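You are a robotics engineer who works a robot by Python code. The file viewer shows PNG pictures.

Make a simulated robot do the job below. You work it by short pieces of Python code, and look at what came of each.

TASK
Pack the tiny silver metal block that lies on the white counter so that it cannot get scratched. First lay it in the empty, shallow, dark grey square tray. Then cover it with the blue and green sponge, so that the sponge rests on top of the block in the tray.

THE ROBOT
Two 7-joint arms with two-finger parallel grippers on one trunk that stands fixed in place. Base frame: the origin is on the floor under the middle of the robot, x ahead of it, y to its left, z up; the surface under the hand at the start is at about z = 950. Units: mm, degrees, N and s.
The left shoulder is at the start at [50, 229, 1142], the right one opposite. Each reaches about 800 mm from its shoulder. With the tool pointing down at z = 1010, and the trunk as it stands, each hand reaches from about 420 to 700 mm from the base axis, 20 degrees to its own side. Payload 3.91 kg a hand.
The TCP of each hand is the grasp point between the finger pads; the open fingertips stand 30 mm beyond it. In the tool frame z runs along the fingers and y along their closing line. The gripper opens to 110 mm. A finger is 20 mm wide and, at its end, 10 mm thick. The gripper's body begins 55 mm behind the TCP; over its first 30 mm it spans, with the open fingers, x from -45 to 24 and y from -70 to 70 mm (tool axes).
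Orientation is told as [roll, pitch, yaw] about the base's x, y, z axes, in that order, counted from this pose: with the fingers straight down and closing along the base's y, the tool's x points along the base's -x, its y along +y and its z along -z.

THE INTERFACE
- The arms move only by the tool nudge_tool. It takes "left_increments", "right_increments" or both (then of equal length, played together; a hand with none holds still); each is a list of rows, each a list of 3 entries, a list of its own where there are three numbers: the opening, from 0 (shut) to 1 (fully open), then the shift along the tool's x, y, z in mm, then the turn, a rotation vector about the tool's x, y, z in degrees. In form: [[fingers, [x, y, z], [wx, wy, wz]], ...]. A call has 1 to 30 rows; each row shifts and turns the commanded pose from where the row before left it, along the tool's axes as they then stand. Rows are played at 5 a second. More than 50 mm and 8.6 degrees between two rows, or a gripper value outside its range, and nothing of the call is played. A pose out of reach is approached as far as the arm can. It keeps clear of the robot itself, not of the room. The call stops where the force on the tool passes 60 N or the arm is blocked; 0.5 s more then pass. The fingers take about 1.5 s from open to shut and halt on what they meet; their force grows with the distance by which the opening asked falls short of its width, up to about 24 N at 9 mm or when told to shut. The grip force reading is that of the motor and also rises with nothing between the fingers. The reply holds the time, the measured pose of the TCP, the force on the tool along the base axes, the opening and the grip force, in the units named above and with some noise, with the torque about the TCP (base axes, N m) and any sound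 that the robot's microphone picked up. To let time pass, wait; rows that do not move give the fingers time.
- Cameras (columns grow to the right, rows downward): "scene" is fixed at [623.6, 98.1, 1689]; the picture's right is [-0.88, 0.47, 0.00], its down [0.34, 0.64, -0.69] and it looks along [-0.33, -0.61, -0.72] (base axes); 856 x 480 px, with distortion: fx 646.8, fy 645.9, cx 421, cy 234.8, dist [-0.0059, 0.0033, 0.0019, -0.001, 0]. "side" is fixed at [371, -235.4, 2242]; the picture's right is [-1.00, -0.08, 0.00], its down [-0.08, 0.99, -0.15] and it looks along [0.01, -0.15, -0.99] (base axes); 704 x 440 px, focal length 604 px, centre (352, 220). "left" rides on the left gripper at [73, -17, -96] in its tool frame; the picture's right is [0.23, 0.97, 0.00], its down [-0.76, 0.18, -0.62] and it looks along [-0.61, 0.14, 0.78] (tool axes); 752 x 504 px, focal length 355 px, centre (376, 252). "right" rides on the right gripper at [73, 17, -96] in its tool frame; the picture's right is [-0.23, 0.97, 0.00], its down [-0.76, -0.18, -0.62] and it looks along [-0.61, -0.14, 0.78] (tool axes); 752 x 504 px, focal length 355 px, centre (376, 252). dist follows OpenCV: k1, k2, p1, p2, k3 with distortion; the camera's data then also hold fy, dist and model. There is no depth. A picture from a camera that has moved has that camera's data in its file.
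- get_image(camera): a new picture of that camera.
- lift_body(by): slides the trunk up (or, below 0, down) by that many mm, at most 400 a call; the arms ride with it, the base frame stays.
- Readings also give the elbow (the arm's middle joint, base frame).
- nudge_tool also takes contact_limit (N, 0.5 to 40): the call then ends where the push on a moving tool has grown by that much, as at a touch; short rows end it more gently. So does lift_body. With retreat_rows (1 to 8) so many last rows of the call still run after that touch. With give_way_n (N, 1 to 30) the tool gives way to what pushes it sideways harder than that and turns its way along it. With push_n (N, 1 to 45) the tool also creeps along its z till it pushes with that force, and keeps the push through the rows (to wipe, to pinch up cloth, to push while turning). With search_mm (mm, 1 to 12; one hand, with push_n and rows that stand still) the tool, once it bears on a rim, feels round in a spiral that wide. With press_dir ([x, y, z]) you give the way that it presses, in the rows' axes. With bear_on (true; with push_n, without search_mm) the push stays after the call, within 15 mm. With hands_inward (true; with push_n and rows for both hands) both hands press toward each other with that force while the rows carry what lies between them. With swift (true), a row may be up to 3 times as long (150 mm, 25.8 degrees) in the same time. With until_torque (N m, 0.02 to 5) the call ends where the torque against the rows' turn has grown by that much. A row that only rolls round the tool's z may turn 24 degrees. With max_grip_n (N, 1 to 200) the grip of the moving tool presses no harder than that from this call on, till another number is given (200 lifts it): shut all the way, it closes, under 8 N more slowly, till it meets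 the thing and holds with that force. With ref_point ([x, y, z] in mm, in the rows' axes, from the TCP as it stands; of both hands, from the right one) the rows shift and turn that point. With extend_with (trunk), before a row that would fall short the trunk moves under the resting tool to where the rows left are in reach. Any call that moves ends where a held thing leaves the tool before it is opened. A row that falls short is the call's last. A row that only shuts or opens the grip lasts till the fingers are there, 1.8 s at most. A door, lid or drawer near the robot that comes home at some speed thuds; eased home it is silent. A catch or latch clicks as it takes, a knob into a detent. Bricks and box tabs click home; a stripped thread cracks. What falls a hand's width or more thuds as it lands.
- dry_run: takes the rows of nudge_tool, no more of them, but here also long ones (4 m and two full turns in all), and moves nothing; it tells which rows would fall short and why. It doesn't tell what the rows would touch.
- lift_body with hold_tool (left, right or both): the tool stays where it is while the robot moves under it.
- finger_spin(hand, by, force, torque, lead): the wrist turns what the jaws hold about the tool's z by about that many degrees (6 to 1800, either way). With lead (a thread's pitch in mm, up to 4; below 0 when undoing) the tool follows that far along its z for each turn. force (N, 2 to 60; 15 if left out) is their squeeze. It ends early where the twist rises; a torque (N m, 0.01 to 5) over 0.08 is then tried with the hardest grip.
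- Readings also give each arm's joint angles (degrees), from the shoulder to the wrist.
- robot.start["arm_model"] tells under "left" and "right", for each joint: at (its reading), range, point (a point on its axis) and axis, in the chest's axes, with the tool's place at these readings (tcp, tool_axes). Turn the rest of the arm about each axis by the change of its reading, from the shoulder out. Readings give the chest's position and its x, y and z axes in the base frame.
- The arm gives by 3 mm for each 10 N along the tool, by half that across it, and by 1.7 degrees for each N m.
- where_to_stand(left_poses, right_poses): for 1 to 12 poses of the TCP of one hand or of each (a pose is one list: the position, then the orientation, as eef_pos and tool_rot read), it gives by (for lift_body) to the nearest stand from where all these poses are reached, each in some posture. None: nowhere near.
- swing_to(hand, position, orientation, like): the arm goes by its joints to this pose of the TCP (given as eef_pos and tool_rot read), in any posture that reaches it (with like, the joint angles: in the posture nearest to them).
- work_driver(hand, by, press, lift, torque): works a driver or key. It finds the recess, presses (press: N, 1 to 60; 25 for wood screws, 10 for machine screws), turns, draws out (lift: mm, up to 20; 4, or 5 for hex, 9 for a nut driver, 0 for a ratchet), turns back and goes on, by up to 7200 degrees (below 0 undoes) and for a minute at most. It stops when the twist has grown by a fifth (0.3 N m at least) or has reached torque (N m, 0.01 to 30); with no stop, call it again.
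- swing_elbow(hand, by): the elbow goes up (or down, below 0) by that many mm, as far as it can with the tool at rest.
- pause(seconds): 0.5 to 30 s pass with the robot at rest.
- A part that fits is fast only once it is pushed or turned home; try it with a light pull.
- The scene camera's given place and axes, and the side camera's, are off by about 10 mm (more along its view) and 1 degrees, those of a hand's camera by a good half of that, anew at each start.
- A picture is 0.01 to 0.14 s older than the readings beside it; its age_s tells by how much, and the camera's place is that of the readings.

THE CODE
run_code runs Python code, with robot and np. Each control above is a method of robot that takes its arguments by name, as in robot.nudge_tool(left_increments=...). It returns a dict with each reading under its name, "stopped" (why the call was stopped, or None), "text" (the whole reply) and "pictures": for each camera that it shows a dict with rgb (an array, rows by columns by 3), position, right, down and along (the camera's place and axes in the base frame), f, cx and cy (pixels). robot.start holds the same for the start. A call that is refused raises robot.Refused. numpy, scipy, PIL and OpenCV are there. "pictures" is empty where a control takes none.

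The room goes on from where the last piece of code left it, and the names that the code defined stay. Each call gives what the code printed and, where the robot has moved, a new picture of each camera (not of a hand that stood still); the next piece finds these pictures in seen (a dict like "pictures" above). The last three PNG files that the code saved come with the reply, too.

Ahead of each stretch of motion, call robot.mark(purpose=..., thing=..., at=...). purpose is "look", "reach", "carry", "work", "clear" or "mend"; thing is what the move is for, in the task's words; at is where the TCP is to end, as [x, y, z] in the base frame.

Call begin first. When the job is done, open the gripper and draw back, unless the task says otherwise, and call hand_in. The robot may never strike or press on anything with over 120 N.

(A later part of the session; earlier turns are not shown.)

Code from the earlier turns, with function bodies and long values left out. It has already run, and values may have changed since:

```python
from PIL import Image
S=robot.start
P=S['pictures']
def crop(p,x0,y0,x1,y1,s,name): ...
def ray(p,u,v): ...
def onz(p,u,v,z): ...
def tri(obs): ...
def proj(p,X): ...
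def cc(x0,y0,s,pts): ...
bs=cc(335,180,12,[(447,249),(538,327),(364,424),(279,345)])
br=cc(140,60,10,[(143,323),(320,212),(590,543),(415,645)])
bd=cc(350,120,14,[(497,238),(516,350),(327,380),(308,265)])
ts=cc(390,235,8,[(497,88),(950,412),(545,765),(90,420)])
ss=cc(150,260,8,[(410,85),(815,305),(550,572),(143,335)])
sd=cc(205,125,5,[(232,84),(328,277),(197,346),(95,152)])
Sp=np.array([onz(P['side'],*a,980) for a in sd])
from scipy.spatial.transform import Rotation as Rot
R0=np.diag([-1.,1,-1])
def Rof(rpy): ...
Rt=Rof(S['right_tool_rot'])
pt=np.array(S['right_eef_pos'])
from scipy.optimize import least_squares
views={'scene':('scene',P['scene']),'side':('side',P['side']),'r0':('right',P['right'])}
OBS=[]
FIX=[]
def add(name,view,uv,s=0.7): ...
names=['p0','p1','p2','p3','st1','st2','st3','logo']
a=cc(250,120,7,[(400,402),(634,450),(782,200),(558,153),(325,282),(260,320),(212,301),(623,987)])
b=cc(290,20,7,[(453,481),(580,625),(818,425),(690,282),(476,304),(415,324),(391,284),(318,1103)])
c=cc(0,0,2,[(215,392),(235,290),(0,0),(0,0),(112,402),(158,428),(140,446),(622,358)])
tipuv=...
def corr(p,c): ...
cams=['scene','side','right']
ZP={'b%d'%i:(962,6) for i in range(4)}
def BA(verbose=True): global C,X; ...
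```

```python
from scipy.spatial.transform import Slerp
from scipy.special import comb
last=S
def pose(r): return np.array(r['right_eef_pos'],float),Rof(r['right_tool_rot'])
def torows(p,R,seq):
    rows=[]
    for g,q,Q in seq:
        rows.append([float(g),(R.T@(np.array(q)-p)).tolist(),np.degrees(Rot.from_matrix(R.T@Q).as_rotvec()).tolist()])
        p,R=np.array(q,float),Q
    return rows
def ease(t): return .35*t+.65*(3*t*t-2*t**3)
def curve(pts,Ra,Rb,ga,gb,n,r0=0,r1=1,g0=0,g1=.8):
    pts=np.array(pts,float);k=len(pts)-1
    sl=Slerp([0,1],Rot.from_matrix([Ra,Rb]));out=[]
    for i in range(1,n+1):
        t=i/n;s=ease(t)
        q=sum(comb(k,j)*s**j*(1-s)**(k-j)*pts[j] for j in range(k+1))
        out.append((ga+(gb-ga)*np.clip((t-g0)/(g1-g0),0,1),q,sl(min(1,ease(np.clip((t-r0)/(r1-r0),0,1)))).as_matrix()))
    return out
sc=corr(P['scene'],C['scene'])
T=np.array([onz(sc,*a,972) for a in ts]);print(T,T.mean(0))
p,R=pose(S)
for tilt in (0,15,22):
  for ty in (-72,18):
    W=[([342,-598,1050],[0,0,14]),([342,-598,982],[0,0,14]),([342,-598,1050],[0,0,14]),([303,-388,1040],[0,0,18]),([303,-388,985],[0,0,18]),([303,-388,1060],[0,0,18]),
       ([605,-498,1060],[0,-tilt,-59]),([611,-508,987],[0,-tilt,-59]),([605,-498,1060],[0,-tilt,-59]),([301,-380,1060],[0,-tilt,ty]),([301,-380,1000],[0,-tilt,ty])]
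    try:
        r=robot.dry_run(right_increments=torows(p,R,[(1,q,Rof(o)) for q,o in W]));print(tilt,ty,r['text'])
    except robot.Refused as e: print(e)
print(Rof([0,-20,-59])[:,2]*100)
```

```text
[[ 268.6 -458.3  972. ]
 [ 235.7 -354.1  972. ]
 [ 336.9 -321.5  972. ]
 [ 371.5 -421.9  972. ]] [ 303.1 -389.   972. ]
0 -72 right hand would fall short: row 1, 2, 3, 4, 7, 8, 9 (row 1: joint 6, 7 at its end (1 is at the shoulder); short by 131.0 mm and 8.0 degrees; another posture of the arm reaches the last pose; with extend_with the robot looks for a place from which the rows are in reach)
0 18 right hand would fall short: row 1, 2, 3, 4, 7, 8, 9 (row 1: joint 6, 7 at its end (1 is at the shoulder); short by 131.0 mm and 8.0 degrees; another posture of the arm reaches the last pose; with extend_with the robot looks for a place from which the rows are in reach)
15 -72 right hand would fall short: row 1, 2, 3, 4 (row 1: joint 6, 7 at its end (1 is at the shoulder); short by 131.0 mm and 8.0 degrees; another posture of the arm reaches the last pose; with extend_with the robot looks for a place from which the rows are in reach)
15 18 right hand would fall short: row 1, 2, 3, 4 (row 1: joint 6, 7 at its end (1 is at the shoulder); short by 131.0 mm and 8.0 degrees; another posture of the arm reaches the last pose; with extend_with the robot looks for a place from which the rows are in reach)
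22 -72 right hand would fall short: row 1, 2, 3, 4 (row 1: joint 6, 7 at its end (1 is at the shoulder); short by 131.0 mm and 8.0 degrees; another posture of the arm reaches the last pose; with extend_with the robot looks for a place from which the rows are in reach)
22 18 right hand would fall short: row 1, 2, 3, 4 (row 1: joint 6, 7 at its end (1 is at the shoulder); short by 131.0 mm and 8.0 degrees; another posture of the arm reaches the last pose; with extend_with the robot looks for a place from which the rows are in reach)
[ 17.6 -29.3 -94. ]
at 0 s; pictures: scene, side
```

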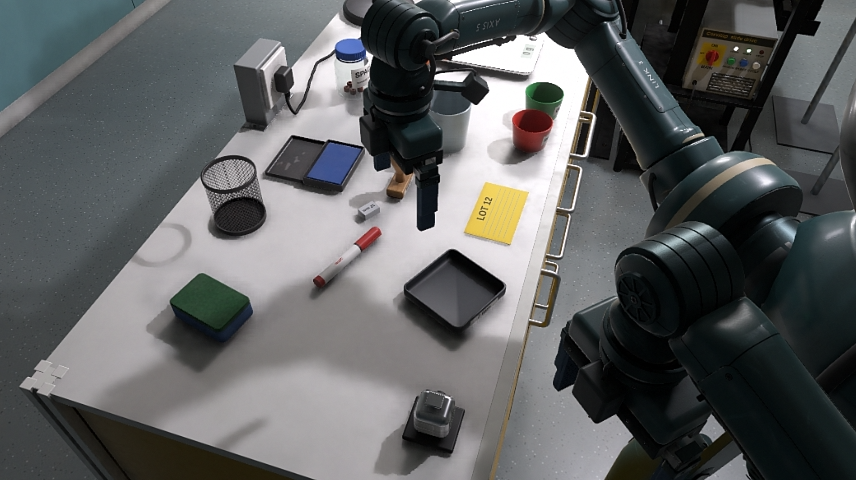

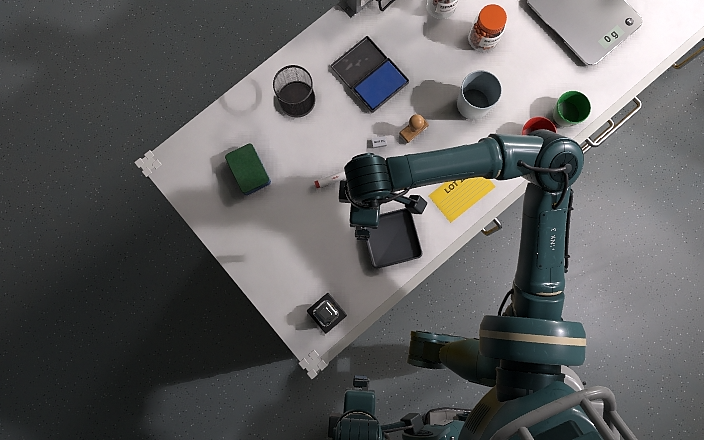

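```python
for tilt in (8,12,15,20):
    ty=-72
    W=[([342,-598,1050],[0,0,-76]),([342,-598,982],[0,0,-76]),([342,-598,1050],[0,0,-76]),([303,-388,1040],[0,0,-72]),([303,-388,985],[0,0,-72]),([303,-388,1060],[0,0,-72]),
       ([605,-498,1060],[0,-tilt,-59]),([613,-512,987],[0,-tilt,-59]),([605,-498,1060],[0,-tilt,-59]),([301,-380,1060],[0,-tilt,ty]),([301,-384,1000],[0,-tilt,ty]),([301,-384,1130],[0,-tilt,ty])]
    try:
        r=robot.dry_run(right_increments=torows(p,R,[(1,q,Rof(o)) for q,o in W]));print(tilt,ty,r['text'])
    except robot.Refused as e: print(e)
Rb=Rof([0,0,-76])
seq=curve([p,[345,-590,1130],[342,-598,1045]],R,Rb,1,50/110,14,r1=.95)
rows=torows(p,R,seq)
print([ (round(np.linalg.norm(a[1])),round(np.linalg.norm(a[2]),1)) for a in rows])
print(robot.dry_run(right_increments=rows))
```

```text
8 -72 right hand would fall short: row 7, 8, 9 (row 7: joint 1, 2 at its end (1 is at the shoulder); short by 4.0 mm and 0.0 degrees; another posture of the arm reaches the last pose; with extend_with the robot looks for a place from which the rows are in reach)
12 -72 right hand would fall short: row 8 (row 8: joint 1, 2 at its end (1 is at the shoulder); short by 33.0 mm and 0.0 degrees; another posture of the arm reaches the last pose; with extend_with the robot looks for a place from which the rows are in reach)
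15 -72 right hand would fall short: row 8 (row 8: joint 1, 2 at its end (1 is at the shoulder); short by 8.0 mm and 0.0 degrees; another posture of the arm reaches the last pose; with extend_with the robot looks for a place from which the rows are in reach)
20 -72 every row is in reach
[(11, np.float64(2.8)), (16, np.float64(4.2)), (20, np.float64(5.4)), (22, np.float64(6.3)), (22, np.float64(7.0)), (22, np.float64(7.4)), (21, np.float64(7.6)), (19, np.float64(7.5)), (17, np.float64(7.1)), (15, np.float64(6.5)), (13, np.float64(5.7)), (11, np.float64(4.6)), (9, np.float64(3.2)), (6, np.float64(0.7))]
{'stopped': None, 'text': 'every row is in reach', 'every row is in reach': '', 'pictures': {}}
at 0 s; pictures: scene, side
```

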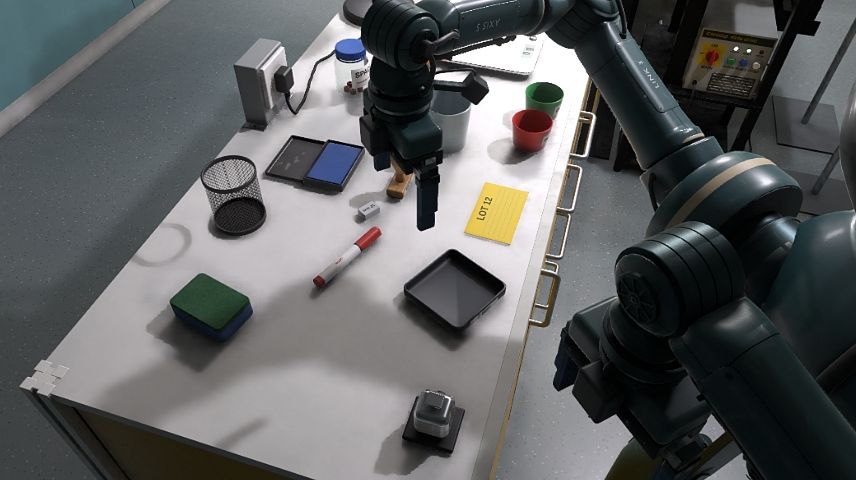

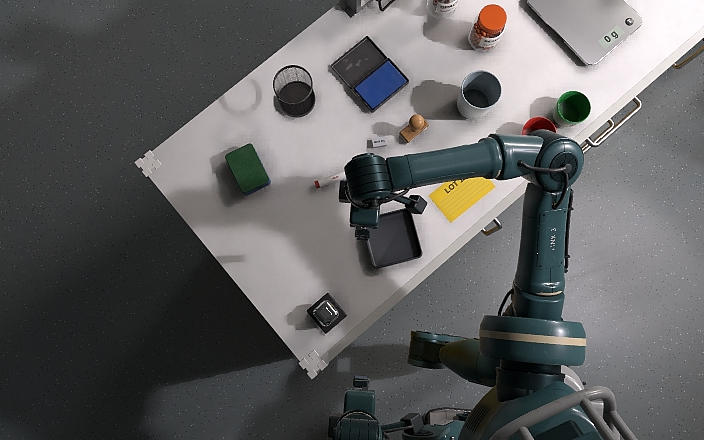

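```python
def go(seq,**k):
    global last,cmd
    rows=torows(*cmd,seq)
    last=robot.nudge_tool(right_increments=rows,**k)
    cmd=(np.array(seq[-1][1],float),seq[-1][2]) if last['stopped'] is None else pose(last)
    print('\n'.join(l for l in last['text'].split('\n') if not l.startswith('left')));print('stopped',last['stopped'])
    return last
cmd=pose(S)
robot.mark(purpose='reach',thing='tiny silver metal block',at=[342,-598,983])
go(curve([cmd[0],[345,-595,1135],[342,-598,1030]],cmd[1],Rb,1,52/110,14,r1=.95));
```

```text
time: 3.2
right_eef_pos: [343.1, -600.1, 1030.5]
right_tool_rot: [-0.1, 0.0, -76.1]
right_force: [-0.9, 1.1, 1.0]
right_wrist_torque: [-0.02, 0.01, 0.05]
right_grip_width: 52.3
right_grasp_force: 0.0
right_joint angles: [17.0, 102.7, -16.6, 84.4, -78.0, 92.0, -113.1]
right_elbow: [48.7, -533.5, 1206.5]
right joints allow a turn about the tool's z of: [320.0, -60.0]
trunk travel left (down, up): [-362.0, 141.0]
chest position: [-0.1, 0.5, 1141.1]
chest axes: [[1.0, 0.0, 0.0], [0.0, 1.0, 0.0001], [0.0, -0.0001, 1.0]]
stopped None
at 3 s; pictures: scene, right, side
```

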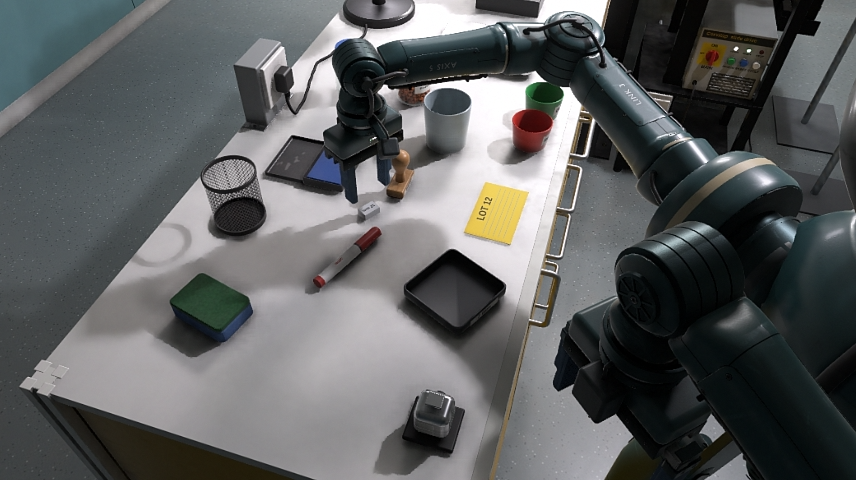

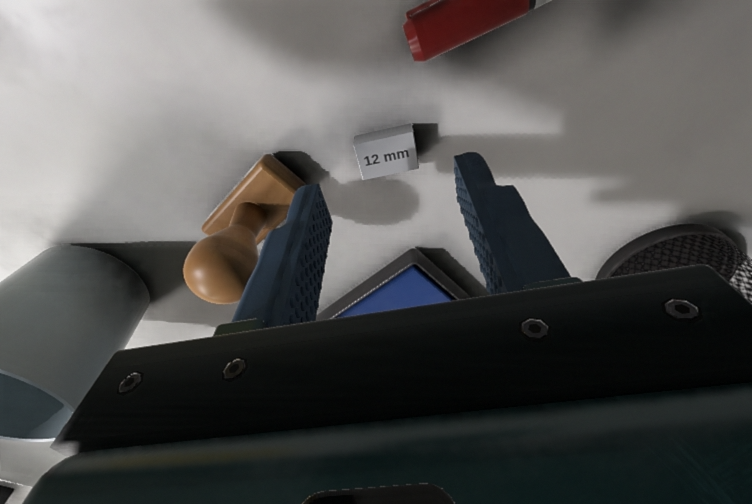

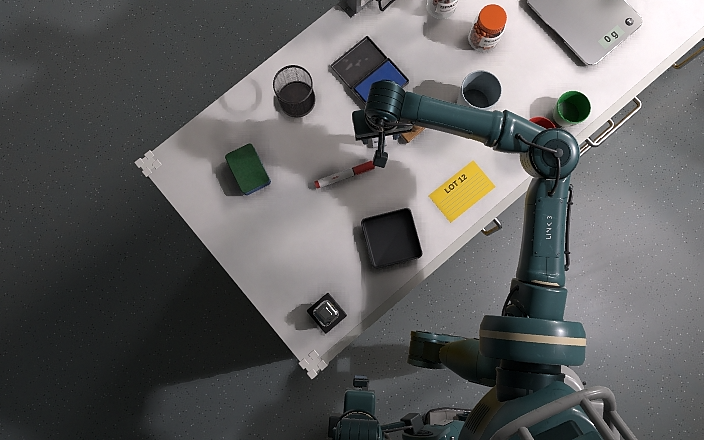

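```python
P1=dict(seen);L1=last
crop(P1['right'],295,105,495,235,7,'a.png')
crop(P1['scene'],320,140,430,235,11,'b.png')
crop(P1['side'],350,195,435,280,11,'c.png')
```

```text
at 3 s; pictures: a.png, b.png, c.png
```

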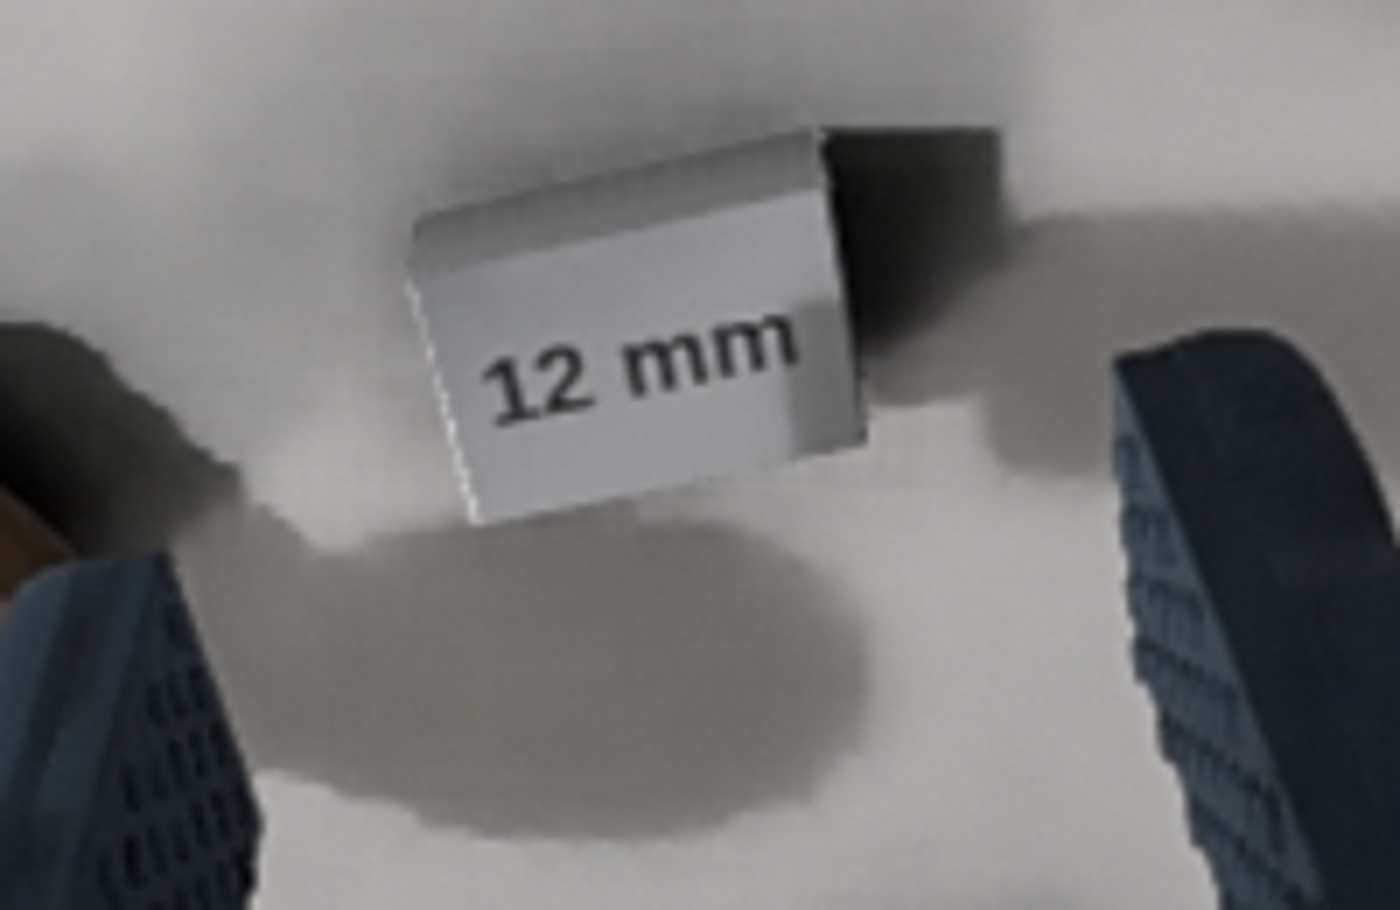

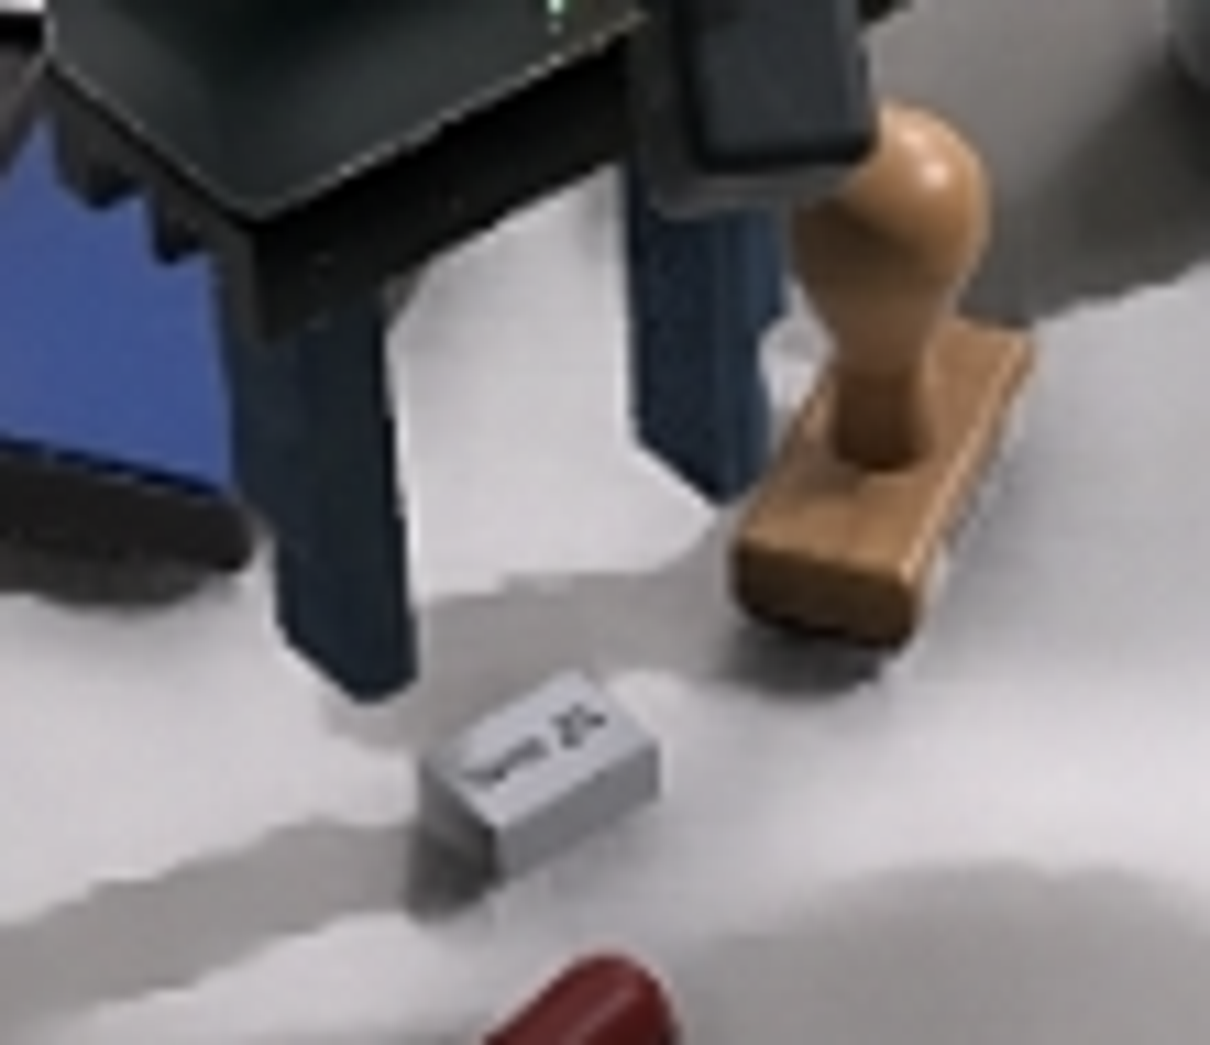

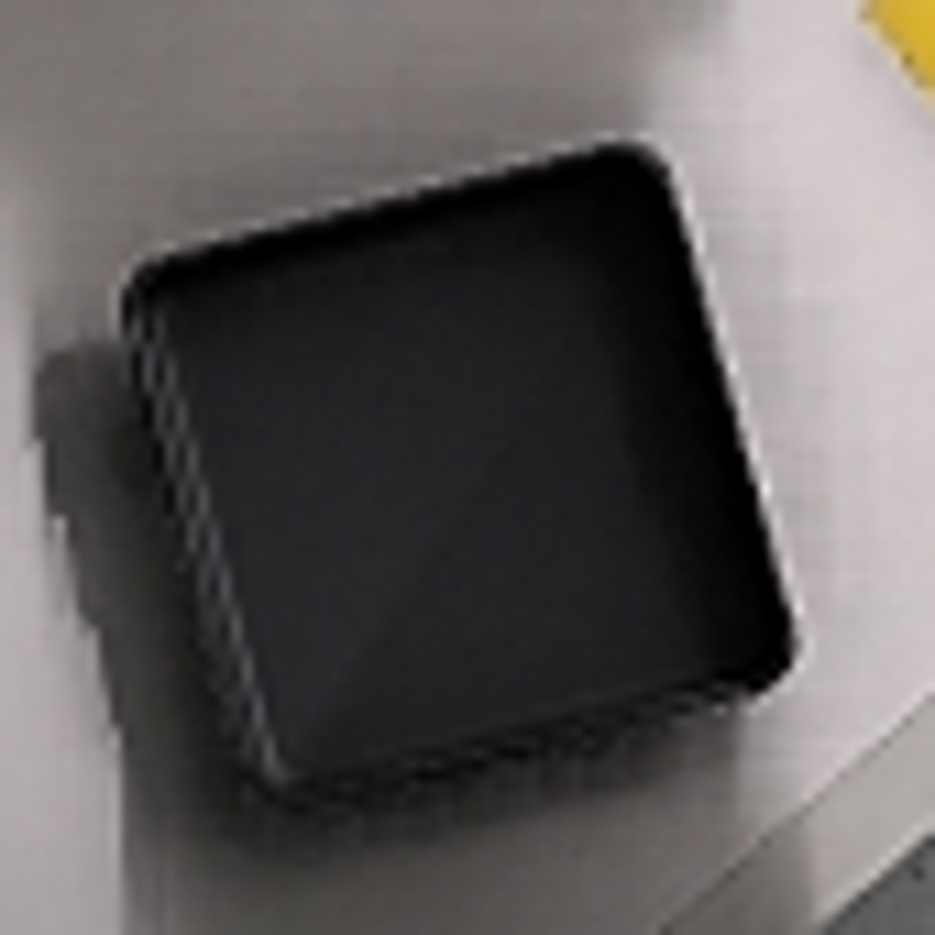

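```python
views['r1']=('right',P1['right'])
for i,uv in enumerate(cc(295,105,7,[(474,527),(408,285),(828,185),(866,443)])): add('b%d'%i,'r1',uv,.7)
add('p1','r1',(413,264),1.5);add('knob','r1',(218,270),4);add('knob','scene',cc(320,140,11,[(890,200)])[0],1)
p1,R1=pose(L1);w=52.3/2
for t,uv in zip([(10,-w),(-10,-w),(10,w)],cc(295,105,7,[(166,552),(262,828),(1115,356)])): FIX.append((p1+R1@[*t,30],'r1',np.array(uv),1.5))
for t,uv in zip([(10,-w),(-10,-w),(10,w)],cc(320,140,11,[(718,508),(636,440),(417,682)])): FIX.append((p1+R1@[*t,30],'scene',np.array(uv),.6))
add('stc','r1',(268,154),2);add('stc','scene',cc(320,140,11,[(912,578)])[0],1)
BA()
B=np.mean([X['b%d'%i] for i in range(4)],0);print(B,R1.T@(B-p1))
d=X['b2']+X['b3']-X['b0']-X['b1'];print(np.degrees(np.arctan2(d[1],d[0])),np.linalg.norm(d)/2)
sc=corr(P['scene'],C['scene']);sdc=corr(P['side'],C['side'])
q=onz(sc,*cc(320,140,11,[(730,545)])[0],966);print('stamp corner',q,R1.T@(q-B))
for L,Q in ((S,P),(L1,P1)):
    a,b=pose(L);print(b.T@(Q['right']['position']-a))
```

```text
rms 0.9787448674758453 {'scene': [5.73, 5.65, 0.19, -0.16, 0.05, -0.33], 'side': [1.08, 6.16, 1.54, 0.09, -0.02, 0.34], 'right': [-3.25, 5.48, 1.33, 0.09, -0.86, -0.83]}
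res st3 r0 [ 2.1 -0.3]
res [ 352.5 -484.6 1139. ] r0 [-2.1  0.4]
res [ 352.5 -374.6 1139.2] r0 [-2.2  0.3]
res [ 372.5 -374.6 1139.2] r0 [-1.7  2.5]
res [ 315.3 -596.7 1000.5] r1 [ 5.6 -1.9]
res [ 320.1 -616.1 1000.5] r1 [ 5.9 -1.2]
res [ 366.  -584.1 1000.5] r1 [ 2.3 -1.2]
res [ 315.3 -596.7 1000.5] scene [-2.3  0.7]
res [ 320.1 -616.1 1000.5] scene [-3.1  0.6]
b0 [ 327.5 -617.6  957.9]
b1 [ 323.  -598.5  957.9]
b2 [ 352.1 -591.   957.9]
b3 [ 356.3 -610.2  958. ]
c0 [ 381.2 -226.4  947.3]
c1 [ 425.3 -271.   948.3]
knob [ 265.2 -637.9 1009.1]
logo [ 428.6 -516.3  962.2]
p0 [ 402.7 -721.1  959.4]
p1 [ 359.2 -676.2  959.4]
p2 [ 288.4 -748.7  959.4]
p3 [ 331.7 -793.2  959.4]
s0 [ 615.3 -579.4  976.1]
s1 [ 566.  -497.3  976. ]
s2 [ 621.2 -463.3  976. ]
s3 [ 670.6 -544.6  976. ]
st1 [ 399.3 -785.2  951.2]
st2 [ 419.2 -777.3  949.1]
st3 [ 426.6 -791.4  950.6]
stc [ 283.5 -598.   972.7]
[ 339.7 -604.3  957.9] [-3.3 -4.2 72.6]
14.501208161454157 29.895697309241623
stamp corner [ 299.4 -623.8  966. ] [ -9.2 -43.8  -8. ]
[ 73.   19.3 -94.9]
[ 73.9  15.3 -97.5]
at 3 s; pictures: none, as the robot has not moved
```

```python
for i in range(3):
    r=robot.get_image(camera='right');q=r['pictures']['right'];print(q['position'],np.round(q['along']*100,2),r.get('right_eef_pos'),r.get('right_tool_rot'))
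def fk(L):
    m=S['arm_model']['right'];p=np.array(m['tcp']);Rr=np.array(m['tool_axes']).T
    for j in range(6,-1,-1):
        Q=Rot.from_rotvec(np.array(m['axis'][j])*np.radians(L['right_joint angles'][j]-m['at'][j])).as_matrix()
        p=Q@(p-m['point'][j])+m['point'][j];Rr=Q@Rr
    return p+L['chest position'],Rot.from_matrix(Rr@R0).as_euler('xyz',degrees=True)
print(fk(S),fk(L1))
Ms=[pose(L)[1].T@np.array([Q['right'][k] for k in('right','down','along')]).T for L,Q in ((S,P),(L1,P1))]
print(np.round(Ms[0]*100,1),np.round(Ms[1]*100,1))
Mm=Rot.from_matrix(Ms).mean().as_matrix()
def hand(L,pic):
    a,b=pose(L);q=dict(pic);q['position']=a+b@[73,17,-96];q['right'],q['down'],q['along']=(b@Mm).T;return q
views['r0']=('right',hand(S,P['right']));views['r1']=('right',hand(L1,P1['right']))
BA()
B=np.mean([X['b%d'%i] for i in range(4)],0);print(B,R1.T@(B-p1))
d=X['b2']+X['b3']-X['b0']-X['b1'];print(np.degrees(np.arctan2(d[1],d[0])),np.linalg.norm(d)/2)
sc=corr(P['scene'],C['scene']);sdc=corr(P['side'],C['side'])
q=onz(sc,*cc(320,140,11,[(730,545)])[0],B[2]+4);print('stamp corner',q,R1.T@(q-B))
```

```text
[ 340.4 -524.6 1128. ] [  0.6 -62.3 -78.2] None None
[ 340.4 -524.6 1128. ] [  0.6 -62.3 -78.2] None None
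[ 340.4 -524.6 1128. ] [  0.6 -62.3 -78.2] None None
(array([ 362.9, -429.4, 1169.5]), array([-0. , -0.1,  0.1])) (array([ 342.7, -598.8, 1030.9]), array([ -0.,   0., -76.]))
[[-22.7 -76.2 -60.6]
 [ 97.4 -17.7 -14.2]
 [  0.1 -62.2  78.3]] [[-22.9 -76.2 -60.6]
 [ 97.3 -17.9 -14.2]
 [ -0.  -62.3  78.2]]
rms 0.5669330909805202 {'scene': [12.58, 3.32, 6.64, -0.29, -0.45, -0.3], 'side': [1.23, 4.03, 9.27, 0.01, -0.09, 0.04], 'right': [-4.08, 3.63, 1.31, -0.46, -0.22, -0.88]}
b0 [ 330.5 -616.3  959.9]
b1 [ 326.  -597.5  959.9]
b2 [ 354.5 -590.   959.9]
b3 [ 358.9 -608.9  960. ]
c0 [ 381.7 -227.4  950.7]
c1 [ 425.6 -271.4  951.9]
knob [ 268.4 -637.3 1009.2]
logo [ 430.1 -515.2  965.1]
p0 [ 405.5 -718.3  961.8]
p1 [ 362.2 -673.9  961.7]
p2 [ 292.3 -746.1  961.7]
p3 [ 335.5 -790.2  961.7]
s0 [ 615.2 -576.3  980.3]
s1 [ 566.  -495.   980.2]
s2 [ 620.4 -461.1  980.2]
s3 [ 669.9 -541.7  980.3]
st1 [ 402.6 -781.8  953.3]
st2 [ 422.2 -773.6  951.9]
st3 [ 429.6 -787.8  953.1]
stc [ 287.4 -597.2  974.2]
[ 342.5 -603.2  959.9] [-2.8 -1.2 70.6]
14.731464018272446 29.444018152860966
stamp corner [ 300.7 -626.3  963.9] [-12.4 -46.1  -3.9]
at 3 s; pictures: none, as the robot has not moved
```

```python
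robot.mark(purpose='reach',thing='tiny silver metal block',at=[342,-602,982])
go(curve([cmd[0],[342,-601.5,1006],[342,-601.5,982]],Rb,Rb,52/110,52/110,8),contact_limit=5);
```

```text
time: 5.6
right_eef_pos: [343.5, -602.1, 982.9]
right_tool_rot: [-0.1, 0.0, -75.8]
right_force: [-0.8, -0.5, -0.2]
right_wrist_torque: [0.0, 0.0, 0.03]
right_grip_width: 52.3
right_grasp_force: 0.1
right_joint angles: [17.8, 101.3, -24.5, 85.3, -78.7, 84.7, -113.4]
right_elbow: [48.9, -536.0, 1196.3]
right joints allow a turn about the tool's z of: [320.0, -60.0]
trunk travel left (down, up): [-362.0, 141.0]
chest position: [-0.1, 0.6, 1141.1]
chest axes: [[1.0, 0.0, 0.0], [0.0, 1.0, 0.0], [0.0, 0.0, 1.0]]
stopped None
at 6 s; pictures: scene, right, side
```

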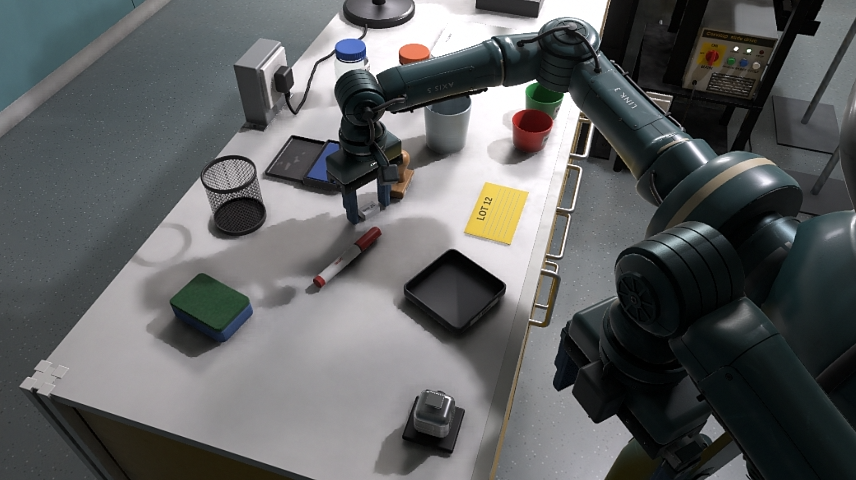

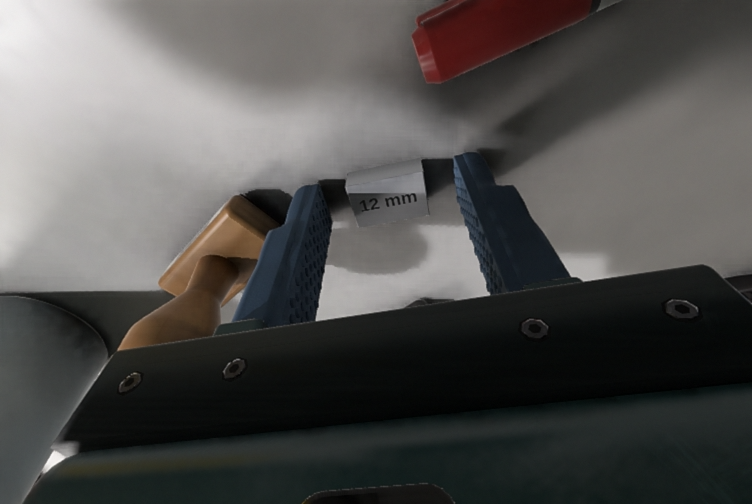

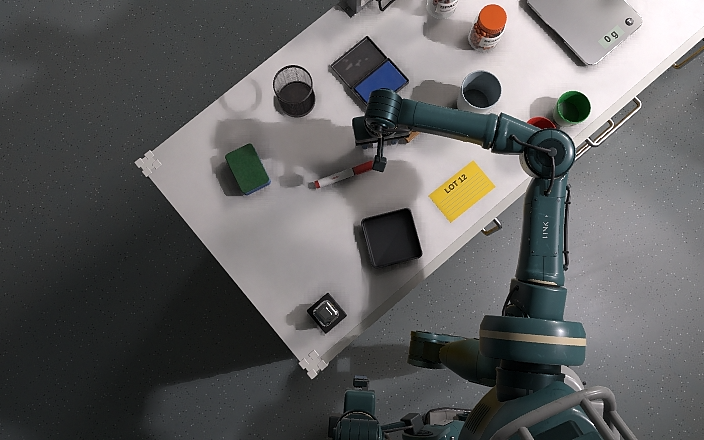

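```python
P2=dict(seen);L2=last
crop(P2['right'],295,125,495,255,7,'a.png')
crop(P2['scene'],330,180,410,240,14,'b.png')
h=corr(hand(L2,P2['right']),C['right'])
for i in range(4): print((proj(h,X['b%d'%i])+.5-[295,125])*7)
print(fk(L2))
```

```text
[429.9 732.2]
[345.  447.5]
[883.5 337.2]
[924.4 642.7]
(array([ 342.9, -601.7,  982.6]), array([ -0.1,   0. , -75.9]))
at 6 s; pictures: a.png, b.png
```

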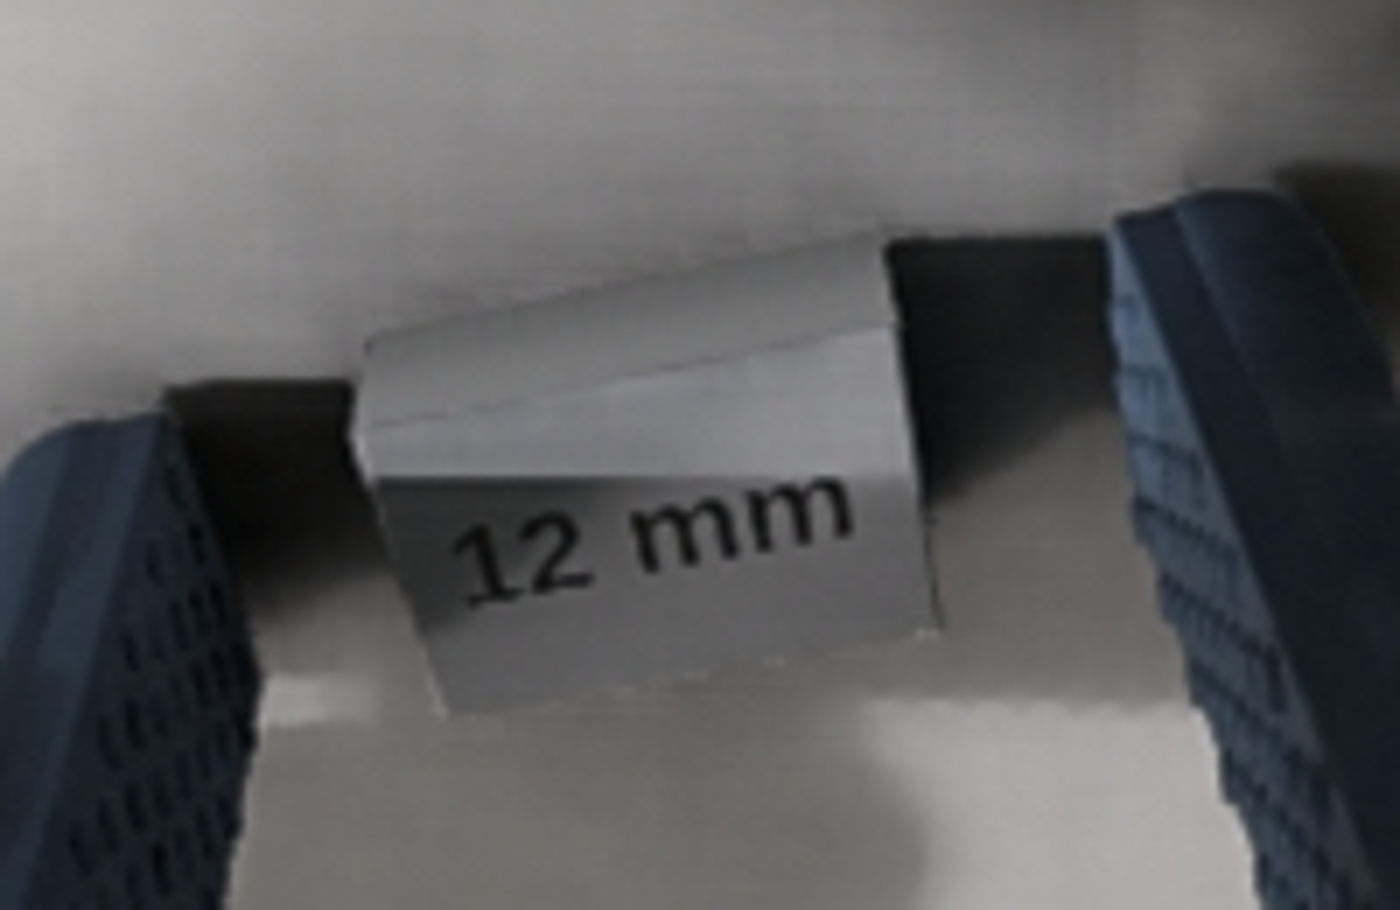

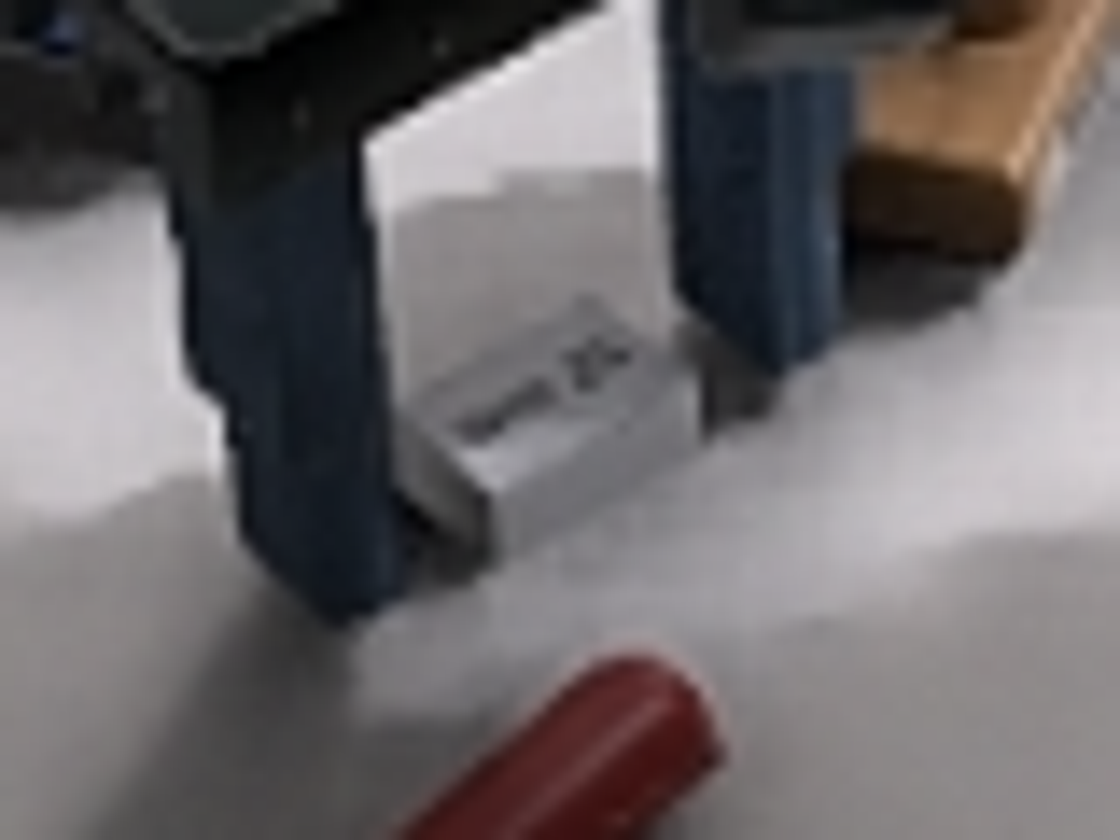

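```python
views['r2']=('right',hand(L2,P2['right']))
for i,uv in enumerate(cc(295,125,7,[(443,718),(352,432),(895,322),(940,632)])): add('b%d'%i,'r2',uv,1)
p2,R2=pose(L2)
for t,uv in zip([(10,-w),(-10,-w),(10,w)],cc(330,180,14,[(782,378),(676,290),(408,592)])): FIX.append((p2+R2@[*t,30],'scene',np.array(uv),.6))
td=cc(350,195,11,[(655,127),(808,668),(262,797),(108,270)])
for i in range(4): add('t%d'%i,'scene',ts[i],1);add('t%d'%i,'side',td[i],1)
BA()
B=np.mean([X['b%d'%i] for i in range(4)],0);print(B,R2.T@(B-p2))
T=np.array([X['t%d'%i] for i in range(4)]);print(T.mean(0))
for i in range(4):
    d=T[(i+1)%4]-T[i];print(np.linalg.norm(d),np.degrees(np.arctan2(d[1],d[0])))
go([(0.15,*cmd)],max_grip_n=18);
```

```text
rms 0.586999648171592 {'scene': [13.41, 2.12, 6.08, -0.36, -0.48, -0.69], 'side': [1.28, 3.52, 7.51, -0.05, -0.05, -0.31], 'right': [-5.06, 4.54, 1.16, -0.15, 0.1, -1.01]}
b0 [ 330.6 -616.4  958.9]
b1 [ 325.9 -597.6  958.9]
b2 [ 354.6 -589.9  958.9]
b3 [ 359.2 -608.9  959. ]
c0 [ 379.8 -226.5  951.3]
c1 [ 424.1 -270.3  952.2]
knob [ 268.6 -637.5 1009. ]
logo [ 429.8 -514.5  964.3]
p0 [ 406.3 -718.1  960.4]
p1 [ 362.7 -674.1  960.4]
p2 [ 293.  -746.8  960.4]
p3 [ 336.6 -790.6  960.4]
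s0 [ 615.5 -574.3  979.3]
s1 [ 565.8 -493.5  979.3]
s2 [ 620.1 -459.3  979.2]
s3 [ 670.  -539.4  979.3]
st1 [ 403.7 -782.   951.3]
st2 [ 423.3 -773.6  949.9]
st3 [ 430.8 -787.8  951. ]
stc [ 287.  -597.7  973.4]
t0 [ 267.  -464.8  965.5]
t1 [ 229.9 -363.1  959.5]
t2 [ 332.3 -329.5  959.1]
t3 [ 370.1 -427.9  964.6]
[ 342.6 -603.2  958.9] [-0.9 -1.1 24. ]
[ 299.8 -396.3  962.2]
108.33704179965791 110.05468127482123
107.80883973844828 18.210534229389253
105.64199235619228 -68.99383562160057
109.51049318966717 -160.35435600908414
time: 6.9
right_eef_pos: [343.5, -602.0, 982.8]
right_tool_rot: [-0.1, 0.0, -75.8]
right_force: [-0.3, -0.8, 0.2]
right_mean force: [-0.07, 0.16, 0.11]
right_wrist_torque: [0.03, 0.02, 0.0]
right_grip_width: 29.0
right_grasp_force: 17.2
right_joint angles: [17.8, 101.3, -24.5, 85.3, -78.7, 84.7, -113.4]
right_elbow: [48.9, -536.0, 1196.3]
right joints allow a turn about the tool's z of: [320.0, -60.0]
trunk travel left (down, up): [-362.0, 141.0]
chest position: [-0.1, 0.6, 1141.1]
chest axes: [[1.0, 0.0, 0.0], [0.0, 1.0, 0.0], [0.0, 0.0, 1.0]]
stopped None
at 7 s; pictures: scene, right, side
```

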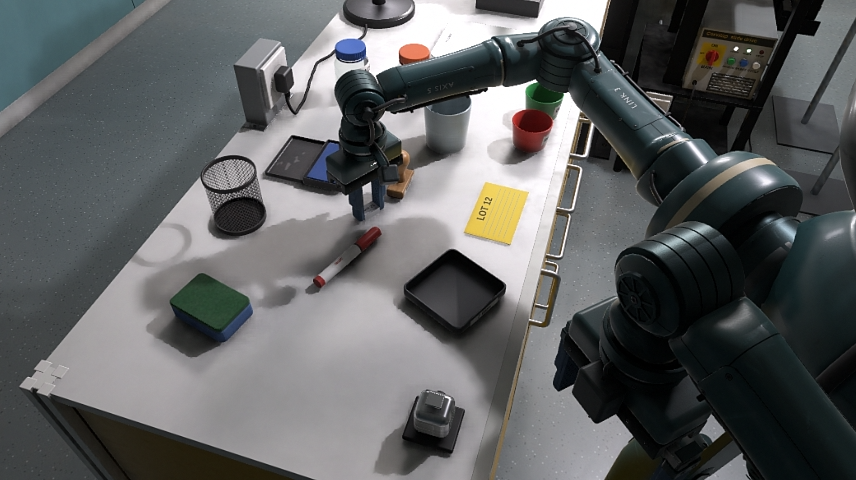

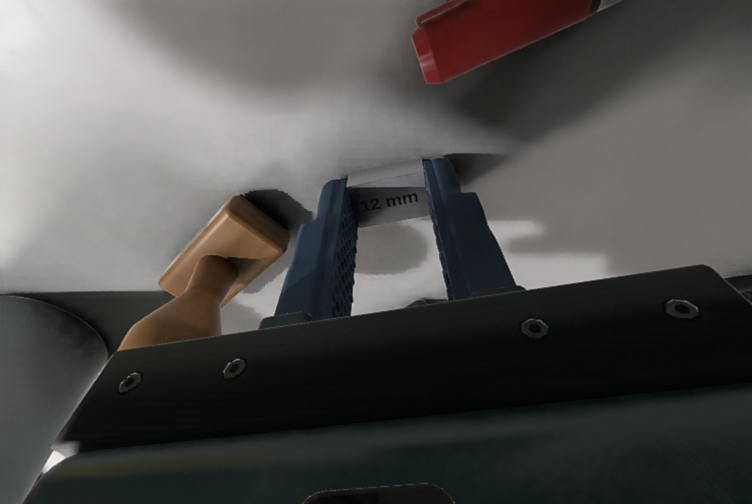

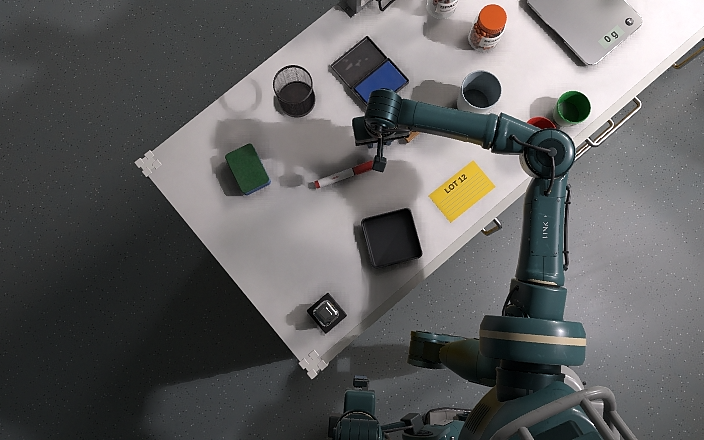

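```python
OBS=[o for o in OBS if not o[0] in('t0','t1','t2','t3')]
Rtr=Rof([0,0,-71])
seq=curve([cmd[0],[342,-601,1075],[310,-420,1075],[302,-392,1050],[302,-392,1020]],Rb,Rtr,.15,.15,14,r0=.2)
print(robot.dry_run(right_increments=torows(*cmd,seq))['text'])
robot.mark(purpose='carry',thing='tiny silver metal block',at=[302,-392,985])
go(seq);
```

```text
every row is in reach
time: 8.8
right_eef_pos: [314.5, -460.1, 1059.1]
right_tool_rot: [-0.3, -0.2, -74.1]
right_force: [-0.7, -0.3, -0.5]
right_wrist_torque: [0.01, 0.02, 0.0]
right_grip_width: 16.2
right_grasp_force: 0.0
right_joint angles: [24.9, 111.5, -18.8, 113.4, -69.4, 89.3, -90.8]
right_elbow: [22.9, -519.2, 1247.2]
right joints allow a turn about the tool's z of: [280.0, -80.0]
trunk travel left (down, up): [-362.0, 141.0]
chest position: [-0.2, 0.8, 1141.1]
chest axes: [[1.0, 0.0, 0.0001], [0.0, 1.0, -0.0002], [-0.0001, 0.0002, 1.0]]
stopped in row 8 (right hand): the held thing left the tool; the commanded pose is now the measured one
stopped stopped in row 8 (right hand): the held thing left the tool; the commanded pose is now the measured one
at 9 s; pictures: scene, right, side
```

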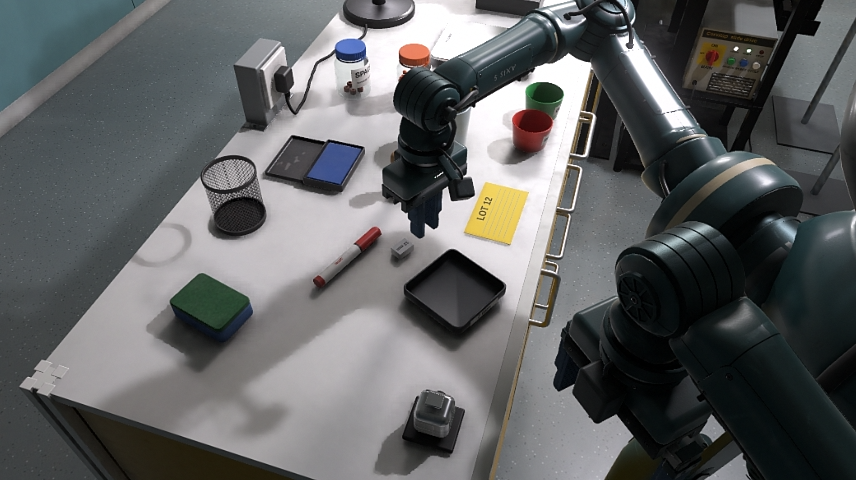

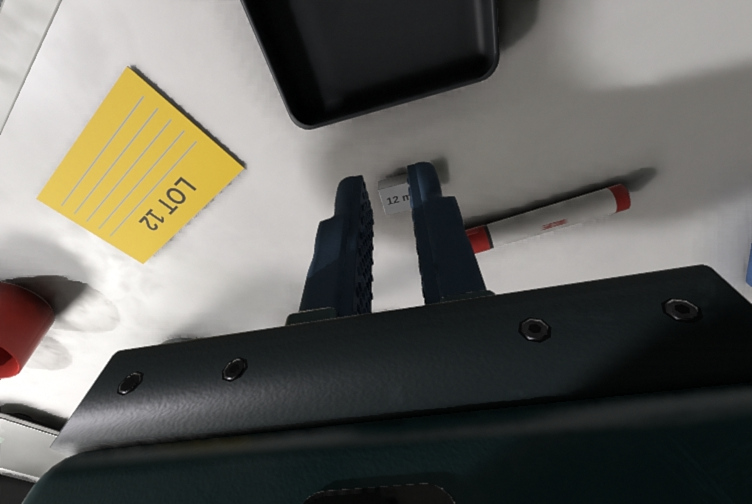

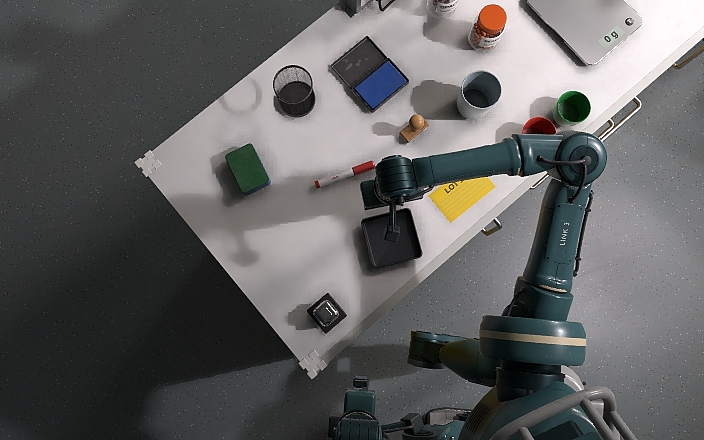

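```python
P3=dict(seen);L3=last
print(fk(L3))
crop(P3['right'],340,150,450,240,11,'a.png')
crop(P3['scene'],365,210,445,275,14,'b.png')
im=P3['right']['rgb'][0:150,220:520].astype(float)/255
Image.fromarray((im**.5*255).astype('uint8')).resize((1500,750),Image.BICUBIC).save('c.png')
```

```text
(array([ 315.8, -459.5, 1059. ]), array([ -0.2,  -0.2, -74. ]))
at 9 s; pictures: a.png, b.png, c.png
```

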